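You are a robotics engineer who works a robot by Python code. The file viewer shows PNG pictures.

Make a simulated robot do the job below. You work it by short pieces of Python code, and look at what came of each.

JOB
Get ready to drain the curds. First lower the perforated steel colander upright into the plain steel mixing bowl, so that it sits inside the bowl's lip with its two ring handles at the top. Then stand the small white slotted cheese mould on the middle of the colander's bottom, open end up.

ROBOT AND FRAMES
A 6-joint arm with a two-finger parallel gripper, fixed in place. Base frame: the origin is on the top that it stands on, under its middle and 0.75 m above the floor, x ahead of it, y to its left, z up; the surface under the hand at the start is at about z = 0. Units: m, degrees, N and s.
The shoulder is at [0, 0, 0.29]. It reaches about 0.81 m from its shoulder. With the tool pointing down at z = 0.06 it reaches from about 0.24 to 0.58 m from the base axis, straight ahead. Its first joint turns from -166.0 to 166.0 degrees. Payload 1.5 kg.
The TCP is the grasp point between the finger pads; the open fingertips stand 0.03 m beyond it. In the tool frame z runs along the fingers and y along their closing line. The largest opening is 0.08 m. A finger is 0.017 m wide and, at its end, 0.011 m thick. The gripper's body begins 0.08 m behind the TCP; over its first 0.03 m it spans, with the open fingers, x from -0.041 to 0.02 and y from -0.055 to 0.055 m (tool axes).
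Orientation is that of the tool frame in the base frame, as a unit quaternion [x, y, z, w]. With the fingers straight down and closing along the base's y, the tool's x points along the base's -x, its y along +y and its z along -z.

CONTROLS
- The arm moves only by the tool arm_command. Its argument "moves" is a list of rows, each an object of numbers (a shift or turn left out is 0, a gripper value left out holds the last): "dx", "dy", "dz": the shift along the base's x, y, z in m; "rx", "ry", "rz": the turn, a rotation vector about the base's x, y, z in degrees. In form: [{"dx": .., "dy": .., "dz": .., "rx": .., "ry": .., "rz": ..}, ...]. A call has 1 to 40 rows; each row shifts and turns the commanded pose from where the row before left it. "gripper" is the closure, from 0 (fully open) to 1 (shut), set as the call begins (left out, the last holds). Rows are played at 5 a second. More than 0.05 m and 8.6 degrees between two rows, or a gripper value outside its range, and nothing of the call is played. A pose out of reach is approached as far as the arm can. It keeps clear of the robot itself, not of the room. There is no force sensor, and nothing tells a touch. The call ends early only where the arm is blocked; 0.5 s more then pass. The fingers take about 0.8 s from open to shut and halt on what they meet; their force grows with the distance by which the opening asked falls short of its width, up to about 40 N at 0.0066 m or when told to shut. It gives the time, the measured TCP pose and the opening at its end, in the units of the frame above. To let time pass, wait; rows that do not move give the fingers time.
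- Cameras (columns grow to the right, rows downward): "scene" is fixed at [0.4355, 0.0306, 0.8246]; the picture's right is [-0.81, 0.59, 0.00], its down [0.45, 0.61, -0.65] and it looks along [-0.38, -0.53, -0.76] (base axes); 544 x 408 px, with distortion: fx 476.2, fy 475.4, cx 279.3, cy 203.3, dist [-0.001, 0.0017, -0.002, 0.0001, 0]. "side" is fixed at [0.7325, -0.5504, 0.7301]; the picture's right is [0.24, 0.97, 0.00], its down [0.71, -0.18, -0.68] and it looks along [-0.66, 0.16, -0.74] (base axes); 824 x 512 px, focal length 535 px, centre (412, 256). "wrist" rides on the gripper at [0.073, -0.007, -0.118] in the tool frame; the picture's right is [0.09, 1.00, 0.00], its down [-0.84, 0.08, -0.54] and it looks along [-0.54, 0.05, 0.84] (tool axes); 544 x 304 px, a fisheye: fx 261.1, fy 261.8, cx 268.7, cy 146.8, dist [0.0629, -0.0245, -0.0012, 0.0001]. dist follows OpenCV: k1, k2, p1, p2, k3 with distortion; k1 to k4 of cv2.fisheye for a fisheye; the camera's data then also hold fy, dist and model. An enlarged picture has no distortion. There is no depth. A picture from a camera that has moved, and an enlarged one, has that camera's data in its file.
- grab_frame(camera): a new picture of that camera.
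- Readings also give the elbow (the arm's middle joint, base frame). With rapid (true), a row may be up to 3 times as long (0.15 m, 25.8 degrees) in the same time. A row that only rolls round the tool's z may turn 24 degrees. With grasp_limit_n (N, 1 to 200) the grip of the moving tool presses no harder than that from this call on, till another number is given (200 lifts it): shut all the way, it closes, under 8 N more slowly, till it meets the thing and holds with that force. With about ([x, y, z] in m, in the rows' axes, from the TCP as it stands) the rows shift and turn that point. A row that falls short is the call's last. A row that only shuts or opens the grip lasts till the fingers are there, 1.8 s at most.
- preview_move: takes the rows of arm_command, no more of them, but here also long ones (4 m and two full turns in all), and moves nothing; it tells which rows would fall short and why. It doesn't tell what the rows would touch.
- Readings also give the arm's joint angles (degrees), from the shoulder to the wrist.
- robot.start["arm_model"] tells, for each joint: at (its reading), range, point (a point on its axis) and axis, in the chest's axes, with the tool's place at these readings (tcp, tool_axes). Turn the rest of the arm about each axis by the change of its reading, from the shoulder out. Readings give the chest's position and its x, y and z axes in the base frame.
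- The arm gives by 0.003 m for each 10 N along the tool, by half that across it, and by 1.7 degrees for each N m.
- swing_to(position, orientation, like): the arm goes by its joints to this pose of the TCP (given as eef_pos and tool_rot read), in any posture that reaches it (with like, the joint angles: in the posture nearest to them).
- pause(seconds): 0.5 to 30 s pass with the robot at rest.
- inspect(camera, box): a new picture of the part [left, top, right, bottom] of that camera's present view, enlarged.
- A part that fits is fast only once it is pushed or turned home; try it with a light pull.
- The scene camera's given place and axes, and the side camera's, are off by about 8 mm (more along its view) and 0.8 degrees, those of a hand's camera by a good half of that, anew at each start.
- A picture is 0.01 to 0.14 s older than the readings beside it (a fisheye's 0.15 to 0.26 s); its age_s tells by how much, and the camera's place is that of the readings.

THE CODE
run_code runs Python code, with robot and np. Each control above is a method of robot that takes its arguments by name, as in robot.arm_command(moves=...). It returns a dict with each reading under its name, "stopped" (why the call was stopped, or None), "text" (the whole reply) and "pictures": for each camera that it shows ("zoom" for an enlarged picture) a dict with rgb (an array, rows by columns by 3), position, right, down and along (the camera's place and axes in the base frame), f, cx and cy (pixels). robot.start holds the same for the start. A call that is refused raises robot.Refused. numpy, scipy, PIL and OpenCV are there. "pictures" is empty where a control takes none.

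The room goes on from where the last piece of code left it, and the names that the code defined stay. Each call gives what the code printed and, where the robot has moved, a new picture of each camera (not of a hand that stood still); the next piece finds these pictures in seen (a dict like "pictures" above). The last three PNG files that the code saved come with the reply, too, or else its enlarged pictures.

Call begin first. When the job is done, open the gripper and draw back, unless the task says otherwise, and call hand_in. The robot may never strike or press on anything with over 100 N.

Request:
begin()

```text
The code runs in /workdir/runs/start0.
time_s: 0.0
eef_pos: [-0.069, -0.3482, 0.3225]
tool_rot: [-0.001, 1.0, 0.0, 0.0]
grip_width: 0.08
joint angles: [101.2, 8.7, 0.0, 94.5, -27.2, 91.6, -128.5]
elbow: [-0.0152, -0.0708, 0.5815]
chest position: [-0.0, 0.0001, 0.2905]
chest axes: [[1.0, 0.0, 0.0], [0.0, 1.0, 0.0], [0.0, 0.0, 1.0]]
at 0 s; pictures: scene, wrist, side
```

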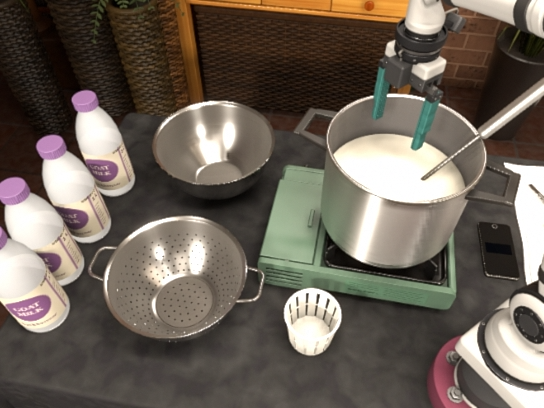

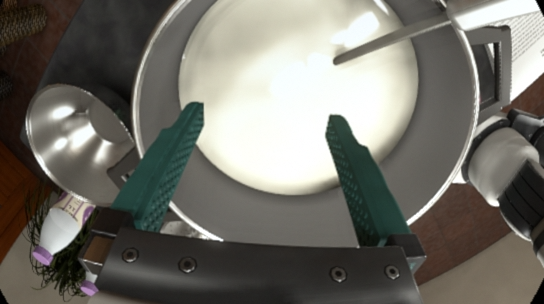

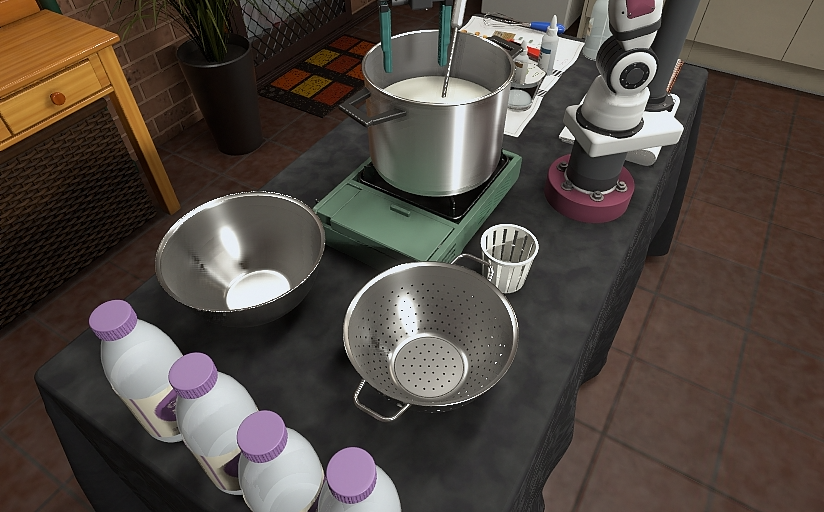

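```python
import json
print(robot.start.keys())
print(robot.start['arm_model'])
for k,v in robot.start['pictures'].items():
    print(k,{a:b for a,b in v.items() if a!='rgb'})
print(robot.start['text'])
from PIL import Image
r=robot.inspect(camera='scene',box=[70,190,280,360]); Image.fromarray(r['pictures']['zoom']['rgb']).save('a.png')
print({a:b for a,b in r['pictures']['zoom'].items() if a!='rgb'}, r['pictures']['zoom']['rgb'].shape)
r=robot.inspect(camera='side',box=[320,210,560,440]); Image.fromarray(r['pictures']['zoom']['rgb']).save('b.png')
r=robot.inspect(camera='side',box=[130,170,350,340]); Image.fromarray(r['pictures']['zoom']['rgb']).save('c.png')
```

```text
dict_keys(['stopped', 'text', 'time_s', 'eef_pos', 'tool_rot', 'grip_width', 'joint angles', 'elbow', 'chest position', 'chest axes', 'pictures', 'arm_model'])
{'at': [101.24, 8.69, 0.0, 94.55, -27.19, 91.56, -128.46], 'range': [[-164.0, 164.0], [-84.0, 118.0], [0.0, 0.0], [2.0, 147.0], [-164.0, 164.0], [-164.0, 164.0], [-172.0, 172.0]], 'point': [[0.0, 0.0, -0.1], [0.0, 0.0, 0.0], [-0.0026, -0.0133, 0.089], [-0.0146, -0.0735, 0.2921], [-0.0329, -0.1658, 0.3008], [-0.0691, -0.3476, 0.2572], [-0.0691, -0.3477, 0.1872]], 'axis': [[0.0, 0.0, -1.0], [0.9808, -0.1949, 0.0], [0.0, 0.0, 0.0], [0.9808, -0.1949, 0.0], [-0.1897, -0.9548, -0.229], [0.6782, -0.5388, -0.4997], [0.0, -0.0009, -1.0]], 'slides': [False, False, False, False, False, False, False], 'tcp': [-0.0691, -0.3478, 0.0322], 'tool_axes': [[-1.0, -0.0003, 0.0], [-0.0003, 1.0, -0.0009], [0.0, -0.0009, -1.0]]}
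scene {'position': array([0.4355, 0.0306, 0.8246]), 'right': array([-0.8083,  0.5888,  0.    ]), 'down': array([ 0.4458,  0.6121, -0.6532]), 'along': array([-0.3846, -0.528 , -0.7572]), 'f': 476.2, 'cx': 279.3, 'cy': 203.3, 'fy': 475.4, 'dist': array([-0.001 ,  0.0017, -0.002 ,  0.0001,  0.    ]), 'model': 'radial', 'age_s': 0.027}
wrist {'position': array([-0.1415, -0.354 ,  0.4401]), 'right': array([-9.060e-02,  9.959e-01, -1.000e-04]), 'down': array([0.8374, 0.0762, 0.5413]), 'along': array([ 0.539 ,  0.049 , -0.8409]), 'f': 261.1, 'cx': 268.7, 'cy': 146.8, 'fy': 261.8, 'dist': array([ 0.0629, -0.0245, -0.0012,  0.0001]), 'model': 'fisheye', 'age_s': 0.194}
side {'position': array([ 0.7325, -0.5504,  0.7301]), 'right': array([0.2408, 0.9706, 0.    ]), 'down': array([ 0.7149, -0.1773, -0.6764]), 'along': array([-0.6565,  0.1628, -0.7365]), 'f': 535.1, 'cx': 412.0, 'cy': 256.0, 'age_s': 0.032}
time_s: 0.0
eef_pos: [-0.069, -0.3482, 0.3225]
tool_rot: [-0.001, 1.0, 0.0, 0.0]
grip_width: 0.08
joint angles: [101.2, 8.7, 0.0, 94.5, -27.2, 91.6, -128.5]
elbow: [-0.0152, -0.0708, 0.5815]
chest position: [-0.0, 0.0001, 0.2905]
chest axes: [[1.0, 0.0, 0.0], [0.0, 1.0, 0.0], [0.0, 0.0, 1.0]]
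{'position': array([0.4355, 0.0306, 0.8246]), 'right': array([-0.8083,  0.5888,  0.    ]), 'down': array([ 0.4458,  0.6121, -0.6532]), 'along': array([-0.3846, -0.528 , -0.7572]), 'f': 1142.2, 'cx': 522.5, 'cy': 31.7, 'age_s': 0.027} (410, 544, 3)
at 0 s; pictures: a.png, b.png, c.png
```

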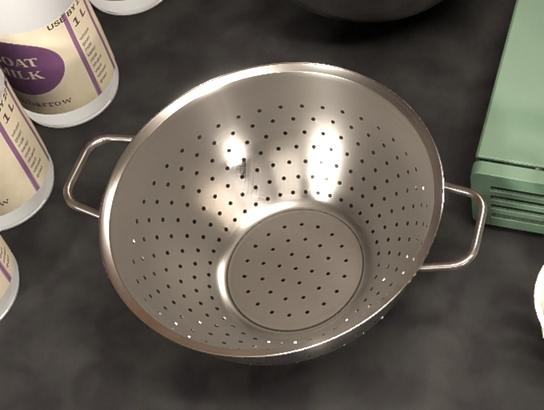

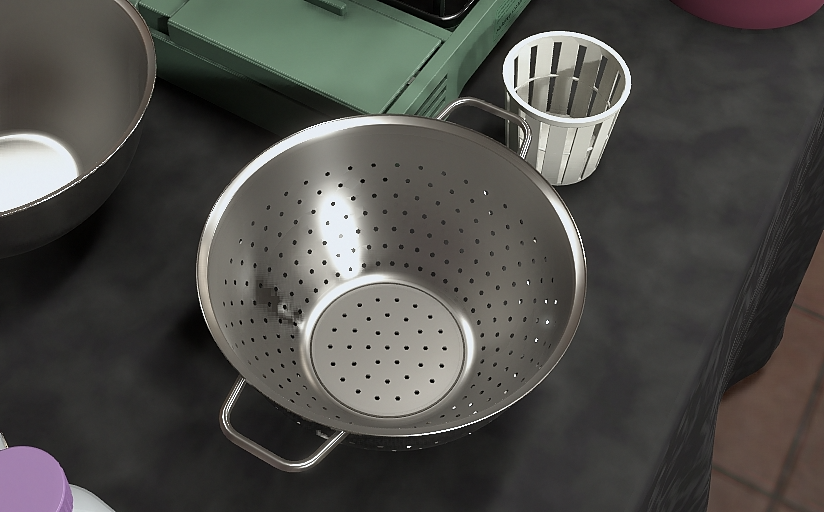

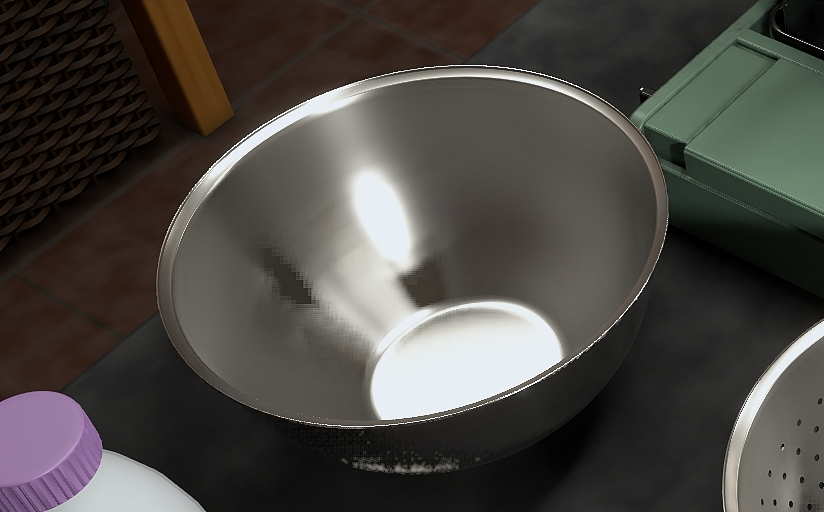

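```python
import cv2
from scipy.optimize import least_squares
from scipy.spatial.transform import Rotation as Rot
def ray(c,u,v):
    f=c['f']; fy=c.get('fy',f)
    if c.get('model')=='fisheye':
        K=np.array([[f,0,c['cx']],[0,fy,c['cy']],[0,0,1.]])
        p=cv2.fisheye.undistortPoints(np.array([[[u,v]]],float),K,np.array(c['dist'],float))[0,0]
    elif c.get('model')=='radial':
        K=np.array([[f,0,c['cx']],[0,fy,c['cy']],[0,0,1.]])
        p=cv2.undistortPoints(np.array([[[u,v]]],float),K,np.array(c['dist'],float))[0,0]
    else: p=[(u-c['cx'])/f,(v-c['cy'])/fy]
    d=np.array(c['right'])*p[0]+np.array(c['down'])*p[1]+np.array(c['along'])
    return np.array(c['position']),d/np.linalg.norm(d)
def proj(c,P):
    P=np.atleast_2d(P)-np.array(c['position'])
    Q=np.stack([P@c['right'],P@c['down'],P@c['along']],1)
    f=c['f']; fy=c.get('fy',f)
    K=np.array([[f,0,c['cx']],[0,fy,c['cy']],[0,0,1.]])
    if c.get('model')=='fisheye':
        return cv2.fisheye.projectPoints(Q[None],np.zeros(3),np.zeros(3),K,np.array(c['dist'],float))[0][0]
    if c.get('model')=='radial':
        return cv2.projectPoints(Q,np.zeros(3),np.zeros(3),K,np.array(c['dist'],float))[0][:,0]
    return np.stack([f*Q[:,0]/Q[:,2]+c['cx'],fy*Q[:,1]/Q[:,2]+c['cy']],1)
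def onz(c,u,v,z):
    o,d=ray(c,u,v); return o+d*(z-o[2])/d[2]
def tri(*obs):
    A=np.zeros((3,3));b=np.zeros(3)
    for c,u,v in obs:
        o,d=ray(c,u,v); M=np.eye(3)-np.outer(d,d); A+=M;b+=M@o
    P=np.linalg.solve(A,b)
    return P,[float(np.linalg.norm(np.cross(P-ray(c,u,v)[0],ray(c,u,v)[1]))) for c,u,v in obs]
def zoom(cam,box,name=None):
    z=robot.inspect(camera=cam,box=[int(b) for b in box])['pictures']['zoom']
    if name: Image.fromarray(z['rgb']).save(name)
    return z
Z={}
Z['col_sc']=zoom('scene',[70,190,280,360])
Z['col_si']=zoom('side',[320,210,560,440])
Z['bowl_si']=zoom('side',[130,170,350,340])
Z['bowl_sc']=zoom('scene',[135,85,290,215],'a.png')
Z['m_sc']=zoom('scene',[265,275,360,365],'b.png')
Z['m_si']=zoom('side',[455,210,565,305],'c.png')
```

```text
at 0 s; pictures: a.png, b.png, c.png
```

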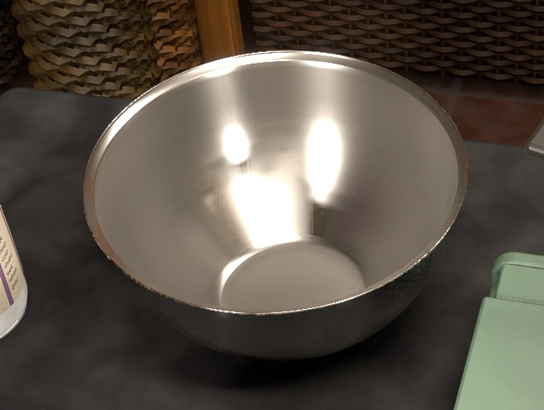

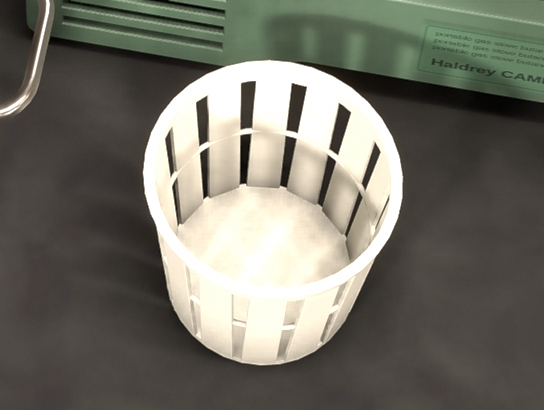

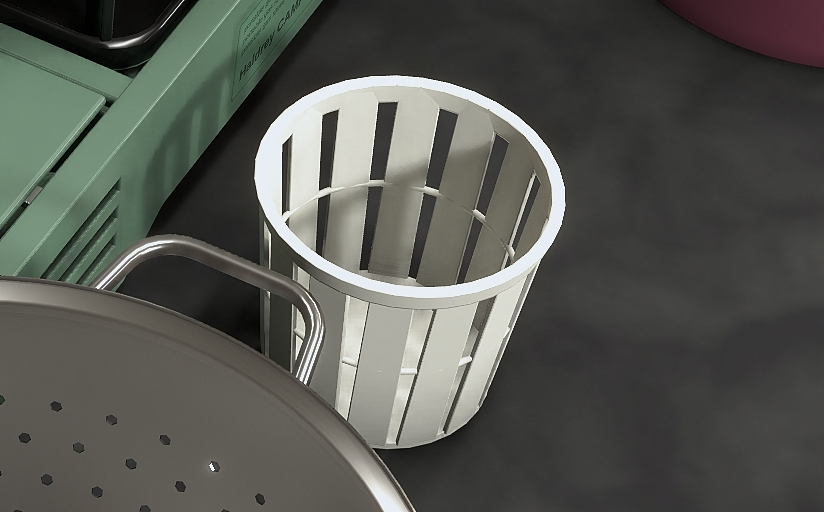

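```python
def fitcirc(obs,x0):
    def res(p):
        r=[]
        for c,pts in obs:
            for u,v in pts:
                P=onz(c,u,v,p[2]); r.append(np.hypot(P[0]-p[0],P[1]-p[1])-p[3])
        return r
    s=least_squares(res,x0); return s.x.round(4), np.std(s.fun).round(4)
col_sc=[(280,63),(200,82),(132,140),(100,230),(127,301),(180,341),(260,358),(350,337),(418,268),(445,188),(418,115),(350,73)]
col_si=[(390,114),(300,130),(225,190),(197,270),(213,338),(245,378),(345,432),(400,436),(490,417),(560,355),(587,270),(565,203),(525,157),(440,119)]
bowl_sc=[(280,51),(200,65),(125,108),(83,190),(104,252),(160,294),(250,315),(340,302),(420,262),(467,180),(445,112),(380,66)]
bowl_si=[(470,65),(350,84),(240,143),(175,218),(156,295),(180,358),(250,408),(350,428),(470,408),(570,361),(645,285),(669,205),(640,129),(560,80)]
m_sc=[(270,61),(200,79),(155,125),(143,178),(160,234),(210,282),(275,299),(340,283),(388,238),(403,185),(385,125),(335,76)]
m_si=[(395,75),(320,88),(270,125),(254,175),(275,232),(330,277),(420,298),(500,285),(552,243),(566,195),(540,137),(470,90)]
print('col',fitcirc([(Z['col_sc'],col_sc),(Z['col_si'],col_si)],[.3,-.4,.1,.1]))
print('bowl',fitcirc([(Z['bowl_sc'],bowl_sc),(Z['bowl_si'],bowl_si)],[.2,-.6,.1,.1]))
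print('mould',fitcirc([(Z['m_sc'],m_sc),(Z['m_si'],m_si)],[.2,-.3,.1,.04]))
print('colbottom',fitcirc([(Z['col_sc'],[(295,208),(228,270),(295,331),(364,268)]),(Z['col_si'],[(388,282),(311,350),(390,417),(468,350)])],[.3,-.4,.0,.04]))
# handles
print(tri((Z['col_sc'],96,141),(Z['col_si'],226,425)),tri((Z['col_sc'],69,200),(Z['col_si'],295,467)))
print(tri((Z['col_sc'],481,198),(Z['col_si'],464,101)),tri((Z['col_sc'],467,263),(Z['col_si'],526,125)))
S=robot.start['pictures']
for a,b in [((85,99),(113,315)),((51,146),(192,371)),((12,190),(262,431))]:
    print(tri((S['scene'],*a),(S['side'],*b)))
print('bottle4',onz(S['side'],351,471,.22))
print('pot',fitcirc([(S['scene'],[(400,94),(326,140),(345,175),(410,204),(470,187),(486,155),(460,115)]),(S['side'],[(440,30),(363,65),(390,96),(440,104),(495,94),(515,68),(490,41)])],[0,-.35,.25,.12]))
```

```text
col (array([ 0.3236, -0.4282,  0.1324,  0.1199]), np.float64(0.0056))
bowl (array([ 0.1039, -0.6752,  0.1333,  0.1303]), np.float64(0.0108))
mould (array([ 0.166 , -0.2465,  0.086 ,  0.0486]), np.float64(0.0041))
colbottom (array([ 0.3247, -0.4274,  0.0308,  0.0531]), np.float64(0.0055))
(array([ 0.40795259, -0.54472232,  0.13310862]), [0.007739072165417207, 0.007739072165417124]) (array([ 0.44160943, -0.51207651,  0.12983368]), [0.005486503072135469, 0.005486503072135542])
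(array([ 0.20374396, -0.3418913 ,  0.12598251]), [0.006772146578508675, 0.006772146578508657]) (array([ 0.23840469, -0.30691989,  0.125615  ]), [0.0037019524064030402, 0.0037019524064030567])
(array([ 0.3018661 , -0.7922287 ,  0.25415207]), [0.010444983010098536, 0.010444983010098663])
(array([ 0.39861919, -0.7034477 ,  0.25349161]), [0.007883642769059344, 0.007883642769059307])
(array([ 0.48376854, -0.63639731,  0.25607695]), [0.006088002333791613, 0.0060880023337916145])
bottle4 [ 0.53179974 -0.56005484  0.22      ]
pot (array([-0.0708, -0.3163,  0.2959,  0.128 ]), np.float64(0.0077))
at 0 s; pictures: none, as the robot has not moved
```

```python
AM=robot.start['arm_model']
def fk(q,full=False):
    R=np.eye(3);t=np.zeros(3);pts=[]
    for i in range(7):
        p=np.array(AM['point'][i]);a=np.array(AM['axis'][i])
        pts.append(R@p+t+[0,0,.2905])
        if i==2: continue
        a=a/np.linalg.norm(a)
        Ri=Rot.from_rotvec(a*np.radians(q[i]-AM['at'][i])).as_matrix()
        t=R@(p-Ri@p)+t; R=R@Ri
    P=R@np.array(AM['tcp'])+t+[0,0,.2905]
    M=R@np.array(AM['tool_axes']).T
    return (P,M,pts) if full else (P,M)
lo=np.array([r[0] for r in AM['range']]);hi=np.array([r[1] for r in AM['range']])
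idx=[0,1,3,4,5,6]
def ik(P,M,q0):
    def res(x):
        q=np.zeros(7);q[idx]=x;p,m=fk(q)
        return np.r_[(p-P)*10,Rot.from_matrix(m@M.T).as_rotvec()]
    s=least_squares(res,np.clip(np.array(q0,float)[idx],lo[idx]+.01,hi[idx]-.01),bounds=(lo[idx],hi[idx]))
    q=np.zeros(7);q[idx]=s.x
    return q.round(1),round(float(np.linalg.norm(s.fun)),4)
st={'r':robot.start}
def cur():
    r=st['r']; return np.array(r['eef_pos']),Rot.from_quat(r['tool_rot']).as_matrix()
cmd={'P':cur()[0],'M':cur()[1]}
def rows_to(P,M,P0,M0,step=0.03,rstep=6):
    d=np.array(P)-P0; rv=np.degrees(Rot.from_matrix(M@M0.T).as_rotvec())
    n=int(max(1,np.ceil(np.linalg.norm(d)/step),np.ceil(np.linalg.norm(rv)/rstep)))
    return [dict(dx=d[0]/n,dy=d[1]/n,dz=d[2]/n,rx=rv[0]/n,ry=rv[1]/n,rz=rv[2]/n) for _ in range(n)]
def show(r):
    print('t',r['time_s'],'pos',r['eef_pos'],'rot',r['tool_rot'],'w',r['grip_width'],'q',r['joint angles'],'stopped',r['stopped'])
def goto(P,M=None,step=0.03,rstep=6,**kw):
    P0,M0=cur()
    if M is None: M=M0
    rows=rows_to(P,M,P0,M0,step,rstep)
    for i in range(0,len(rows),40):
        r=robot.arm_command(moves=rows[i:i+40],**kw); st['r']=r
        if r['stopped']: break
    show(r); return r
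def prev(P,M=None):
    P0,M0=cur()
    if M is None: M=M0
    print(robot.preview_move(moves=rows_to(P,M,P0,M0,0.05,8)[:40])['text'])
def toolM(az,tilt=0,roll=0):
    # az: azimuth of the lean; tilt from straight down; roll 0: tool x (camera side) toward az/up
    a=np.radians(az);t=np.radians(tilt)
    e=np.array([np.cos(a),np.sin(a),0]);z=e*np.sin(t)+np.array([0,0,-np.cos(t)])
    x=e*np.cos(t)+np.array([0,0,np.sin(t)]);y=np.cross(z,x)
    return np.stack([x,y,z],1)@Rot.from_euler('z',roll,degrees=True).as_matrix()
print(fk(AM['at']))
r=goto([-0.069,-0.348,0.42])
print(r['text'])
for az in (-50,130):
  print(ik(np.array([.3,-.35,.35]),toolM(az,0),r['joint angles']))
```

```text
(array([-0.0691, -0.3478,  0.3227]), array([[-1.e+00, -3.e-04,  0.e+00],
       [-3.e-04,  1.e+00, -9.e-04],
       [ 0.e+00, -9.e-04, -1.e+00]]))
t 1.4 pos [-0.0676, -0.346, 0.4174] rot [-0.001, 1.0, 0.0, 0.0] w 0.08 q [100.9, 9.4, 0.0, 73.9, -40.3, 119.1, -141.3] stopped None
time_s: 1.4
eef_pos: [-0.0676, -0.346, 0.4174]
tool_rot: [-0.001, 1.0, 0.0, 0.0]
grip_width: 0.08
joint angles: [100.9, 9.4, 0.0, 73.9, -40.3, 119.1, -141.3]
elbow: [-0.0169, -0.0759, 0.5808]
joints allow a turn about the tool's z of: [310.0, -30.0]
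chest position: [-0.0, 0.0001, 0.2905]
chest axes: [[1.0, 0.0, 0.0], [0.0, 1.0, 0.0], [0.0, 0.0, 1.0]]
(array([  41.4,   16.3,    0. ,   83.5,  -38. ,   77. , -172. ]), 0.4805)
(array([ 49.4,  31.6,   0. ,  55.4, -37.5, 113.8, -36.9]), 0.0)
at 1 s; pictures: scene, wrist, side
```

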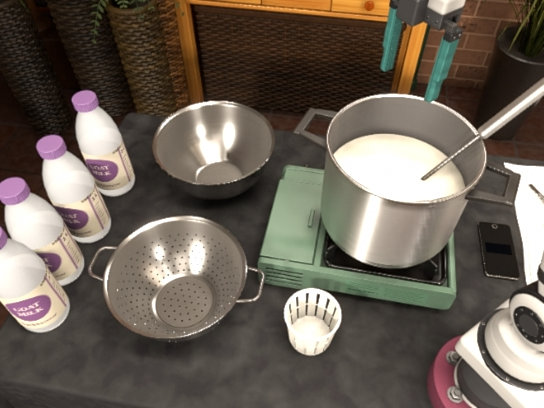

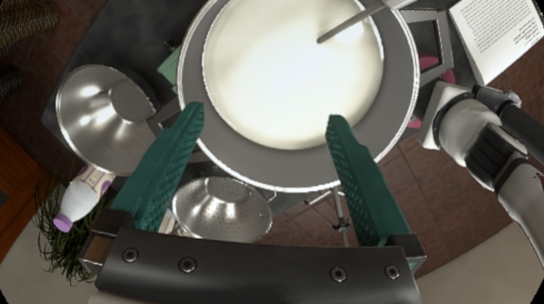

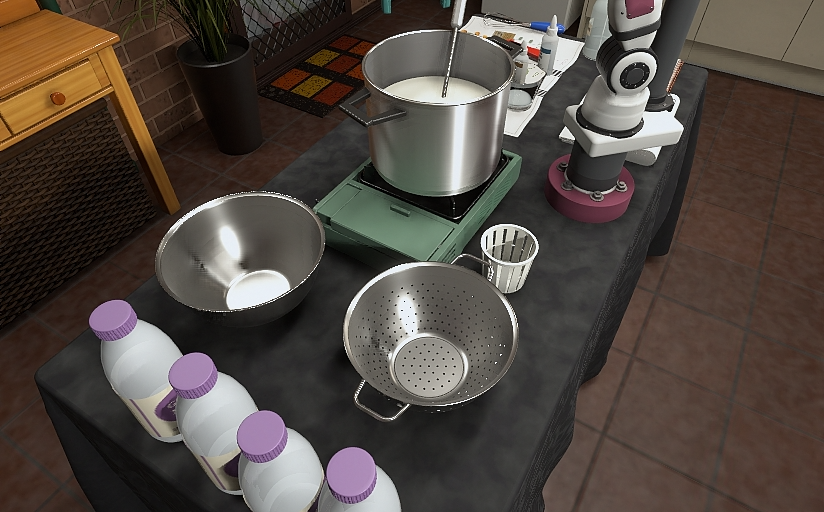

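```python
r=robot.pause(seconds=0.5); st['r']=r; show(r)
prev([0.12,-0.33,0.41],toolM(150,0))
r=goto([0.12,-0.33,0.41],toolM(150,0))
r=goto([0.25,-0.33,0.30],toolM(130,0))
r=robot.pause(seconds=0.5); st['r']=r; show(r)
```

```text
t 1.9 pos [-0.0673, -0.3468, 0.4184] rot [-0.001, 1.0, 0.0, 0.0] w 0.08 q [101.1, 9.4, 0.0, 74.0, -40.4, 119.2, -141.5] stopped None
every row is in reach
t 3.9 pos [0.1182, -0.3302, 0.4126] rot [0.261, 0.965, -0.001, -0.001] w 0.08 q [70.1, 8.6, 0.0, 76.2, -39.3, 116.9, -79.1] stopped None
t 5.6 pos [0.248, -0.3305, 0.3] rot [0.42, 0.907, 0.0, 0.001] w 0.08 q [53.0, 20.8, 0.0, 82.6, -27.0, 91.3, -30.4] stopped None
t 6.1 pos [0.2482, -0.3303, 0.2995] rot [0.42, 0.907, 0.0, 0.002] w 0.08 q [53.0, 20.7, 0.0, 82.8, -26.9, 91.1, -30.4] stopped None
at 6 s; pictures: scene, wrist, side
```

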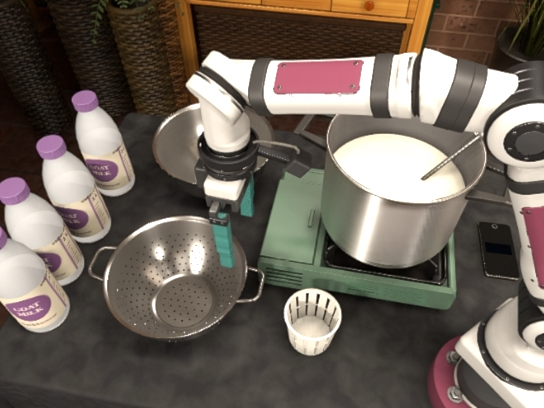

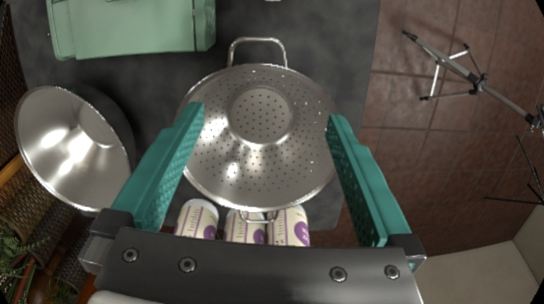

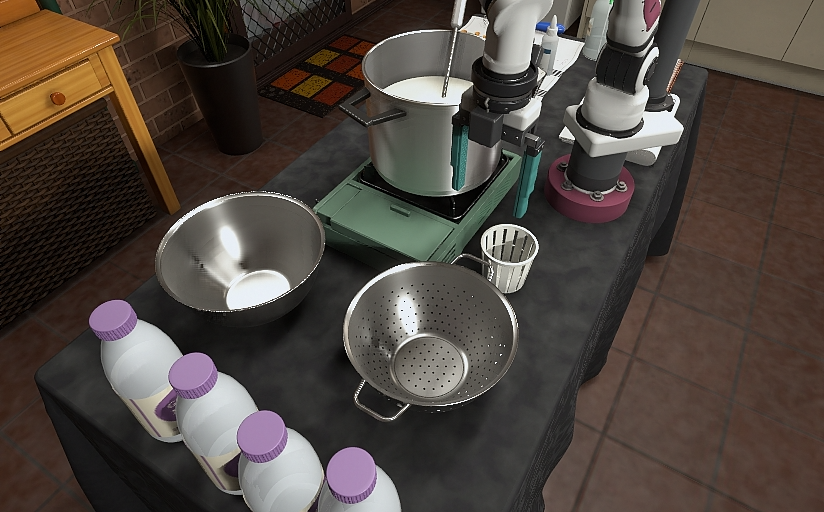

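```python
CAL=[]
def calshot():
    r=robot.pause(seconds=0.6); st['r']=r
    P,M=cur(); tip=P+M[:,2]*0.03
    d={'P':P,'M':M,'w':r['grip_width']}
    for cam,h in (('scene',(45,34)),('side',(68,42))):
        u,v=proj(S[cam],tip)[0]
        d[cam]=zoom(cam,[u-h[0],v-h[1],u+h[0],v+h[1]])
    d['wrist']=robot.grab_frame(camera='wrist')['pictures']['wrist']
    CAL.append(d); return d
def mont(ims,name,cols=2):
    h=max(i.shape[0] for i in ims);w=max(i.shape[1] for i in ims)
    rows=(len(ims)+cols-1)//cols
    o=np.zeros((h*rows,w*cols,3),np.uint8)
    for k,i in enumerate(ims): o[k//cols*h:k//cols*h+i.shape[0],k%cols*w:k%cols*w+i.shape[1]]=i
    Image.fromarray(o).save(name)
def mark(c,pts,col=(255,0,0),img=None,rad=2):
    im=(c['rgb'] if img is None else img).copy()
    for u,v in proj(c,pts): 
        if abs(u)<5000 and abs(v)<5000: cv2.circle(im,(int(round(u)),int(round(v))),rad,col,-1)
    return im
Wopen=robot.grab_frame(camera='wrist')['pictures']['wrist']
Wz0=zoom('wrist',[160,20,350,230],'c.png')
r=robot.arm_command(moves=[{}],gripper=1.0); st['r']=r; show(r)
d=calshot()
tip=d['P']+d['M'][:,2]*.03
Image.fromarray(mark(d['scene'],tip)).save('a.png');Image.fromarray(mark(d['side'],tip)).save('b.png')
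```

```text
t 7.3 pos [0.2481, -0.3303, 0.2995] rot [0.42, 0.907, 0.0, 0.002] w 0.0003 q [53.0, 20.7, 0.0, 82.8, -26.9, 91.1, -30.4] stopped None
at 8 s; pictures: scene, wrist, side, c.png, a.png, b.png
```

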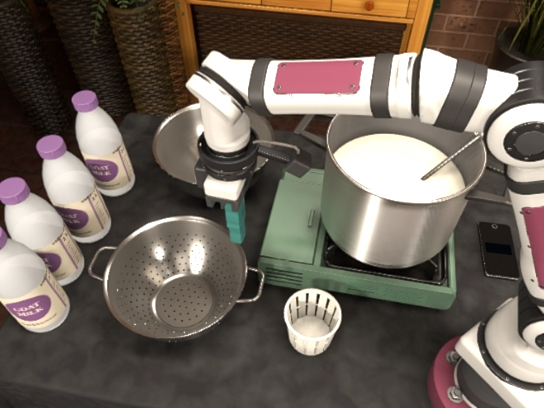

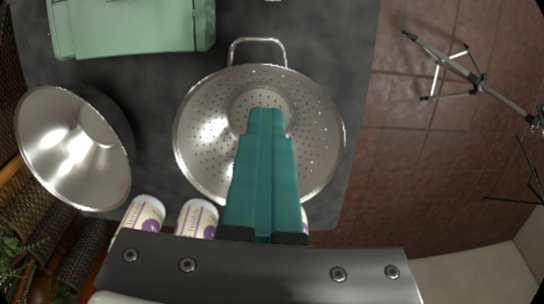

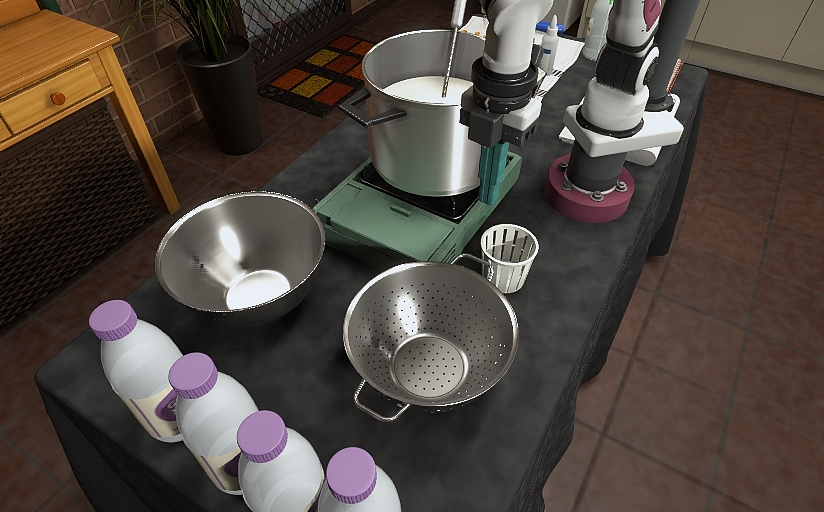

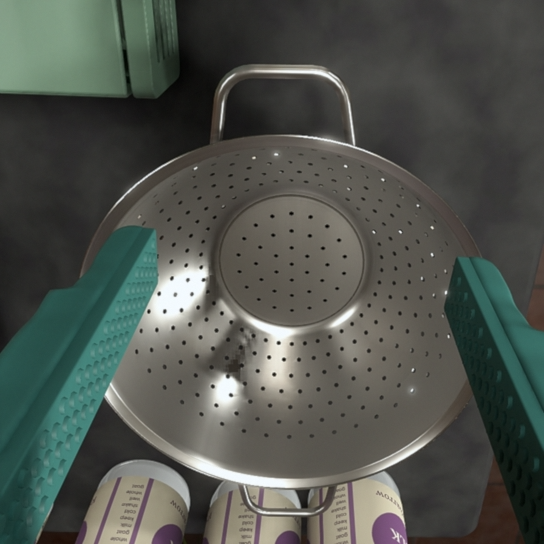

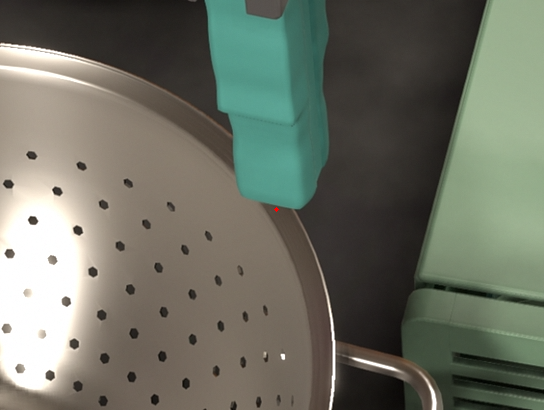

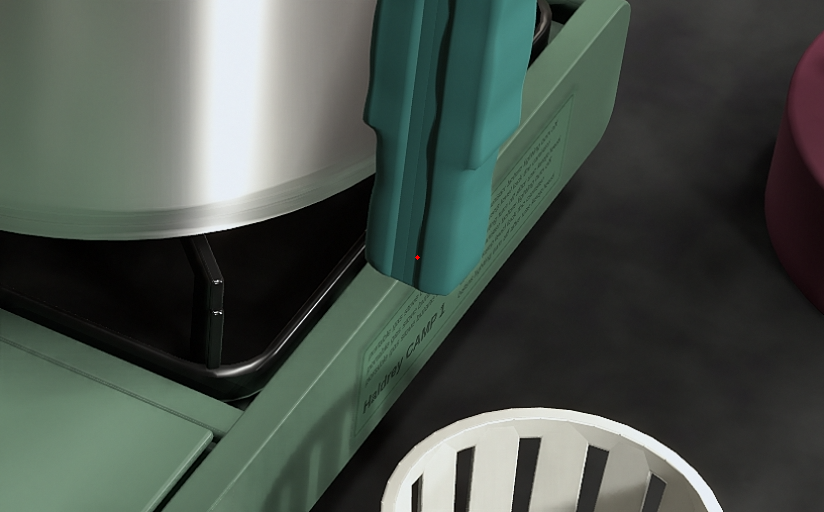

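```python
def wzoom(P,half=110):
    w=robot.grab_frame(camera='wrist')['pictures']['wrist']
    u,v=proj(w,P)[0]
    return zoom('wrist',[max(0,u-half),max(0,v-half),min(544,u+half),min(304,v+half)])
poses=[([0.33,-0.41,0.21],toolM(130,0)),([0.27,-0.50,0.24],toolM(-70,25,180)),([0.14,-0.60,0.24],toolM(-80,35,180))]
for P,M in poses:
    print(ik(np.array(P),M,st['r']['joint angles']))
for P,M in poses:
    prev(P,M)
    r=goto(P,M)
    d=calshot()
def tipbox(d):
    return np.array([d['P']+d['M']@np.array([x,y,.03]) for x,y in ((.0085,.011),(.0085,-.011),(-.0085,-.011),(-.0085,.011),(.0085,0),(-.0085,0))])
mont([mark(d['scene'],tipbox(d)) for d in CAL],'a.png')
mont([mark(d['side'],tipbox(d)) for d in CAL],'b.png')
mont([mark(d['wrist'],tipbox(d),rad=1) for d in CAL],'c.png')
```

```text
(array([ 51.2,  49. ,   0. ,  53.1, -27.8,  93. , -29. ]), 0.0)
(array([ 60. ,  36.3,   0. ,  74.4, -19.8,  52.3,  -0.4]), 0.0)
(array([ 76. ,  40.1,   0. ,  71.8, -14.1,  38.6,  -3.2]), 0.0)
every row is in reach
t 9.5 pos [0.3318, -0.4109, 0.2091] rot [0.424, 0.906, 0.003, 0.0] w 0.0003 q [51.1, 49.9, 0.0, 51.4, -28.2, 94.5, -29.4] stopped None
every row is in reach
t 11.7 pos [0.2719, -0.4994, 0.2411] rot [0.56, 0.801, -0.124, 0.173] w 0.0003 q [59.8, 36.6, 0.0, 73.4, -20.2, 53.5, -0.9] stopped None
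every row is in reach
t 13.8 pos [0.1378, -0.6001, 0.2393] rot [0.614, 0.73, -0.19, 0.232] w 0.0003 q [76.4, 40.2, 0.0, 71.7, -13.0, 38.7, -4.4] stopped None
at 14 s; pictures: scene, wrist, side, a.png, b.png, c.png
```

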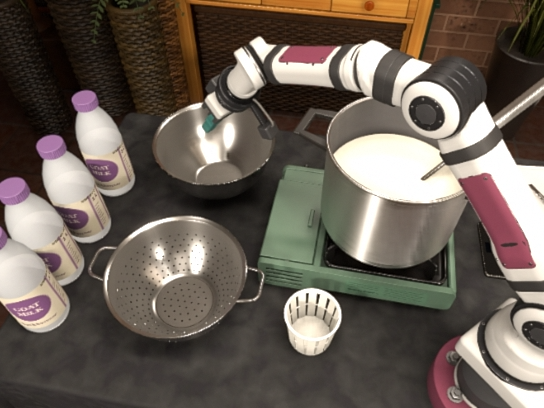

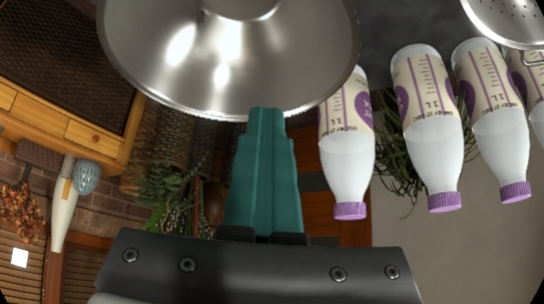

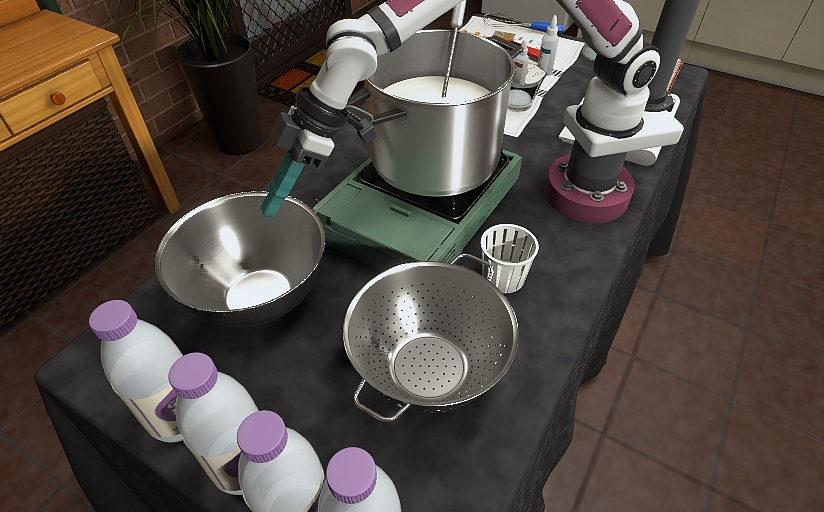

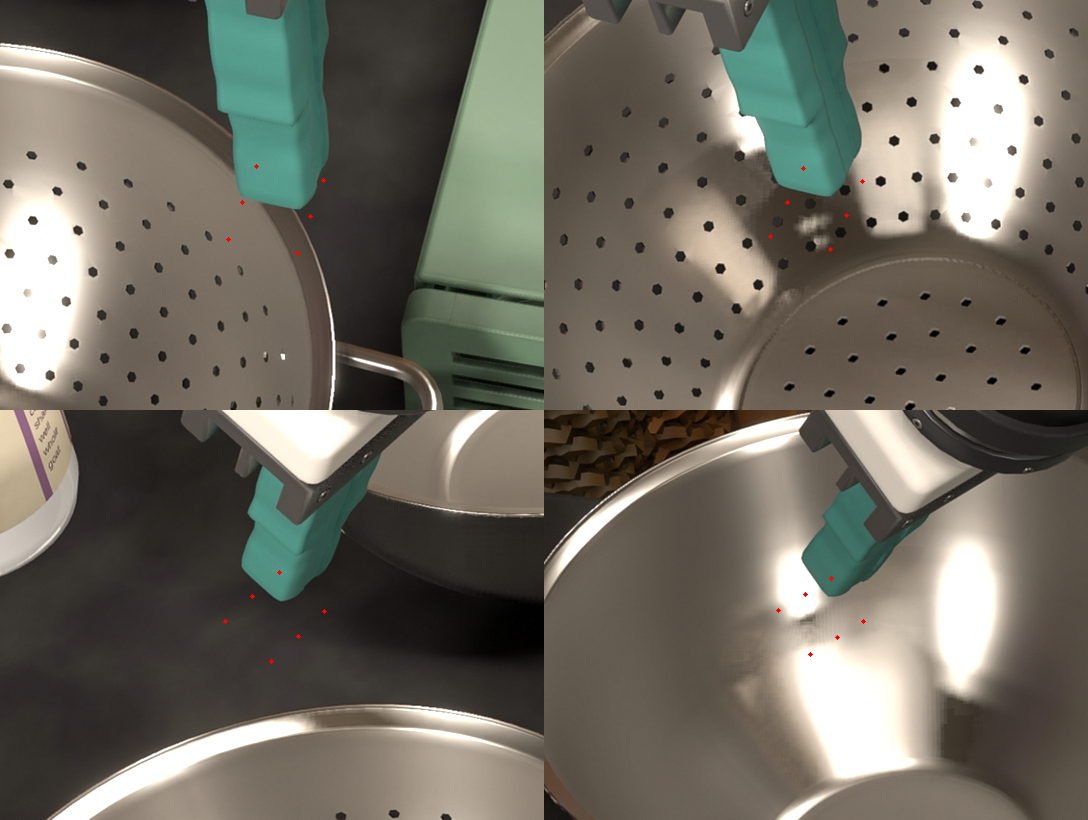

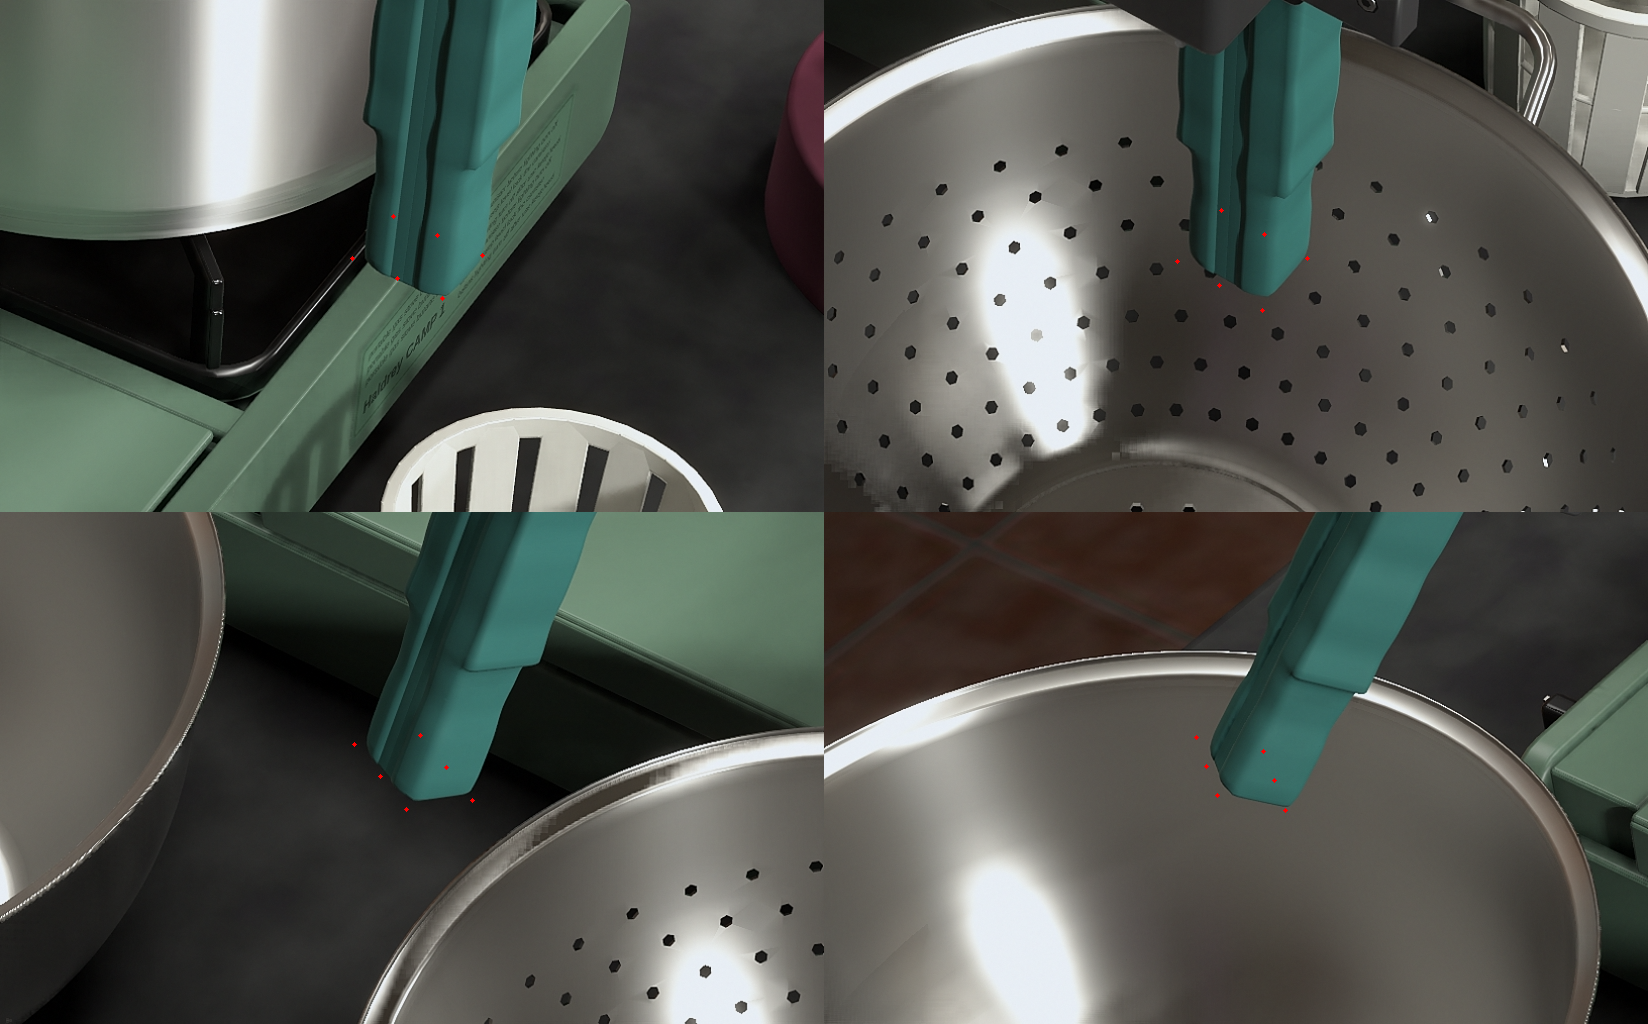

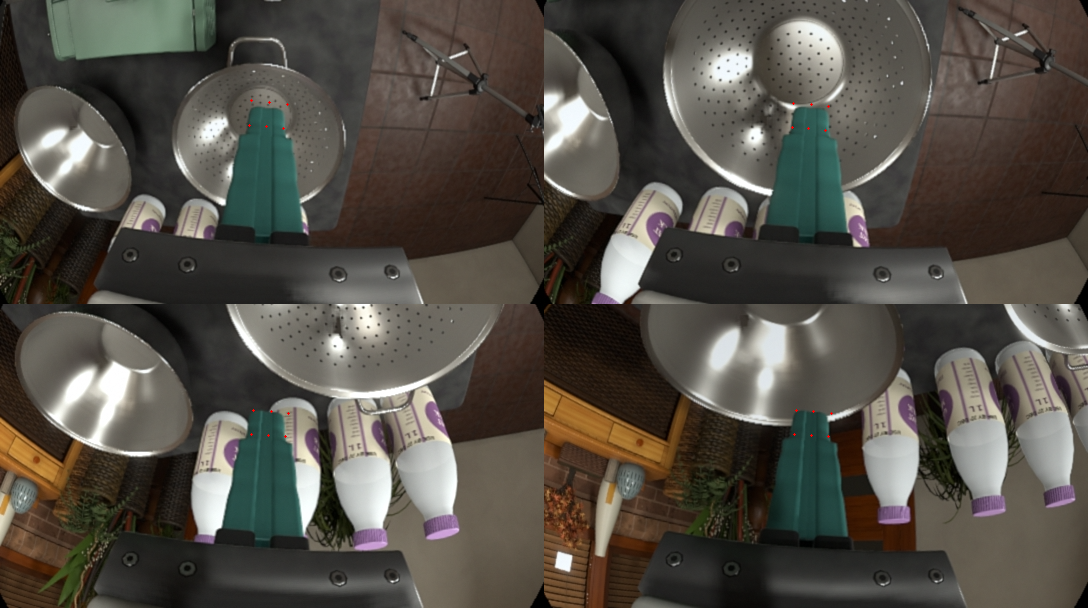

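```python
def corr(c,p,wrist=False):
    c=dict(c);B=np.stack([c['right'],c['down'],c['along']],1)
    c['position']=np.array(c['position'])+B@p[:3]
    B=B@Rot.from_rotvec(p[3:6]).as_matrix()
    c['right'],c['down'],c['along']=B.T
    return c
tips_sc=[(273,205),(262.5,192),(264,175),(273,169.5)]
tips_si=[(406,283),(406,280),(391,265),(397,263)]
# which finger faces the scene camera
for d in CAL: print(np.sign(d['M'][:,1]@(S['scene']['position']-d['P'])))
circ={'col':[('sc',Z['col_sc'],col_sc),('si',Z['col_si'],col_si),('w',Wz0,[(280,134),(200,147),(130,188),(95,232),(105,400),(150,446),(220,478),(285,488),(360,477),(430,445),(470,402),(470,235),(420,180),(356,146)])],
 'bowl':[('sc',Z['bowl_sc'],bowl_sc),('si',Z['bowl_si'],bowl_si)],
 'mould':[('sc',Z['m_sc'],m_sc),('si',Z['m_si'],m_si)],
 'cb':[('sc',Z['col_sc'],[(295,208),(228,270),(295,331),(364,268)]),('si',Z['col_si'],[(388,282),(311,350),(390,417),(468,350)]),('w',Wz0,[(291,195),(219,260),(291,327),(364,262)])]}
c0={'col':[.32,-.43,.12,.12],'bowl':[.1,-.67,.12,.13],'mould':[.16,-.25,.08,.045],'cb':[.32,-.43,.02,.05]}
pts={'h1':[('sc',Z['col_sc'],96,141),('si',Z['col_si'],226,425),('w',Wz0,254,510)],
'h2':[('sc',Z['col_sc'],69,200),('si',Z['col_si'],295,467),('w',Wz0,322,509)],
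'h3':[('sc',Z['col_sc'],481,198),('si',Z['col_si'],464,101),('w',Wz0,230,77)],
'h4':[('sc',Z['col_sc'],467,263),('si',Z['col_si'],526,125),('w',Wz0,335,79)],
'b1':[('sc',S['scene'],85,99),('si',S['side'],113,315)],'b2':[('sc',S['scene'],51,146),('si',S['side'],192,371)],'b3':[('sc',S['scene'],12,190),('si',S['side'],262,431)]}
def bundle():
    ck=list(circ);pk=list(pts)
    x0=np.r_[np.zeros(18),np.concatenate([c0[k] for k in ck]),np.concatenate([tri(*[o[1:] for o in pts[k]])[0] for k in pk])]
    def res(x):
        cp={'sc':x[:6],'si':x[6:12],'w':x[12:18]};r=[]
        r+=list(x[:12]/np.tile([.006,.006,.012,.01,.01,.01],2))+list(x[12:18]/np.array([.003,.003,.005,.006,.006,.006]))
        for d,a,b in zip(CAL,tips_sc,tips_si):
            sg=np.sign(d['M'][:,1]@(S['scene']['position']-d['P']))
            r+=list((proj(corr(d['scene'],cp['sc']),d['P']+d['M']@[0,sg*.0098,.03])[0]-a)/5)
            r+=list((proj(corr(d['side'],cp['si']),d['P']+d['M']@[-.008,0,.03])[0]-b)/5)
        for i,k in enumerate(ck):
            p=x[18+4*i:22+4*i]
            for n,c,pp in circ[k]:
                cc=corr(c,cp[n])
                for u,v in pp:
                    P=onz(cc,u,v,p[2]); r.append((np.hypot(P[0]-p[0],P[1]-p[1])-p[3])/.0012)
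        o=18+4*len(ck)
        for i,k in enumerate(pk):
            P=x[o+3*i:o+3*i+3]
            for n,c,u,v in pts[k]:
                oo,dd=ray(corr(c,cp[n]),u,v); r+=list(np.cross(P-oo,dd)/.0015)
        return np.array(r)
    s=least_squares(res,x0,x_scale=.01); x=s.x
    print('rms',np.sqrt(np.mean(s.fun**2)),'tips',s.fun[18:34].round(1))
    CP={'scene':x[:6],'side':x[6:12],'wrist':x[12:18]}
    for k in CP: print(k,CP[k].round(4))
    out={}
    for i,k in enumerate(ck): out[k]=x[18+4*i:22+4*i]; print(k,out[k].round(4))
    o=18+4*len(ck)
    for i,k in enumerate(pk): out[k]=x[o+3*i:o+3*i+3]; print(k,out[k].round(4))
    return CP,out
CP,G=bundle()
sc=corr(S['scene'],CP['scene']);si=corr(S['side'],CP['side'])
print('pothandle',tri((sc,310,109),(si,340,106)),tri((sc,296,132),(si,368,124)))
print('cam',seen['wrist']['position'])
print('pot',fitcirc([(sc,[(400,94),(326,140),(345,175),(410,204),(470,187),(486,155),(460,115)]),(si,[(440,30),(363,65),(390,96),(440,104),(495,94),(515,68),(490,41)])],[0,-.35,.25,.12]))
```

```text
1.0
1.0
1.0
1.0
rms 0.5984200485039707 tips [ 0.6  0.1 -0.7 -1.   0.3  0.9 -0.6  0.4 -0.6  1.3 -0.1 -0.2 -0.9  0.4
 -0.  -0.9]
scene [-0.0027 -0.0028  0.008  -0.0166 -0.0022 -0.0134]
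side [ 0.0017  0.003  -0.003   0.0044 -0.0046  0.0014]
wrist [ 0.0001 -0.0029 -0.0057  0.0025 -0.002  -0.0021]
col [ 0.3243 -0.4246  0.1248  0.1201]
bowl [ 0.1044 -0.6727  0.1244  0.1302]
mould [ 0.1679 -0.2442  0.0841  0.0483]
cb [ 0.3249 -0.4241  0.0213  0.0529]
h1 [ 0.4095 -0.5436  0.122 ]
h2 [ 0.4437 -0.51    0.1198]
h3 [ 0.2054 -0.34    0.1211]
h4 [ 0.2397 -0.3052  0.1209]
b1 [ 0.3058 -0.7927  0.2443]
b2 [ 0.4014 -0.7038  0.2425]
b3 [ 0.4861 -0.6364  0.244 ]
pothandle (array([ 0.00132246, -0.48523948,  0.28319198]), [9.273360457686724e-05, 9.273360457674615e-05]) (array([ 0.05673491, -0.45214202,  0.2814024 ]), [0.0005312731127511448, 0.000531273112751068])
cam [ 0.1089 -0.4745  0.2932]
pot (array([-0.0548, -0.3138,  0.3022,  0.1243]), np.float64(0.0017))
at 14 s; pictures: none, as the robot has not moved
```

```python
r=goto([0.20,-0.55,0.26],toolM(-85,25,180),gripper=0.0)
r=goto([0.19,-0.47,0.27],toolM(70,0))
r=robot.pause(seconds=0.7); st['r']=r
Wb=wzoom([.104,-.673,.08],100); Image.fromarray(Wb['rgb']).save('a.png')
r=goto([0.29,-0.40,0.24],toolM(125,0))
r=robot.pause(seconds=0.7); st['r']=r
Wc=wzoom([.324,-.425,.08],130); Image.fromarray(Wc['rgb']).save('b.png')
```

```text
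t 15.4 pos [0.2013, -0.5506, 0.2593] rot [0.659, 0.719, -0.148, 0.164] w 0.0797 q [66.9, 39.5, 0.0, 64.9, -26.0, 60.3, 6.5] stopped None
t 17.1 pos [0.1889, -0.4675, 0.2682] rot [0.819, 0.573, 0.003, -0.001] w 0.0797 q [68.1, 42.2, 0.0, 53.6, -31.4, 101.7, 10.3] stopped None
t 20.1 pos [0.2893, -0.4017, 0.2414] rot [0.459, 0.888, -0.003, -0.001] w 0.0797 q [54.0, 39.7, 0.0, 63.6, -27.6, 91.5, -26.4] stopped None
at 21 s; pictures: scene, wrist, side, a.png, b.png
```

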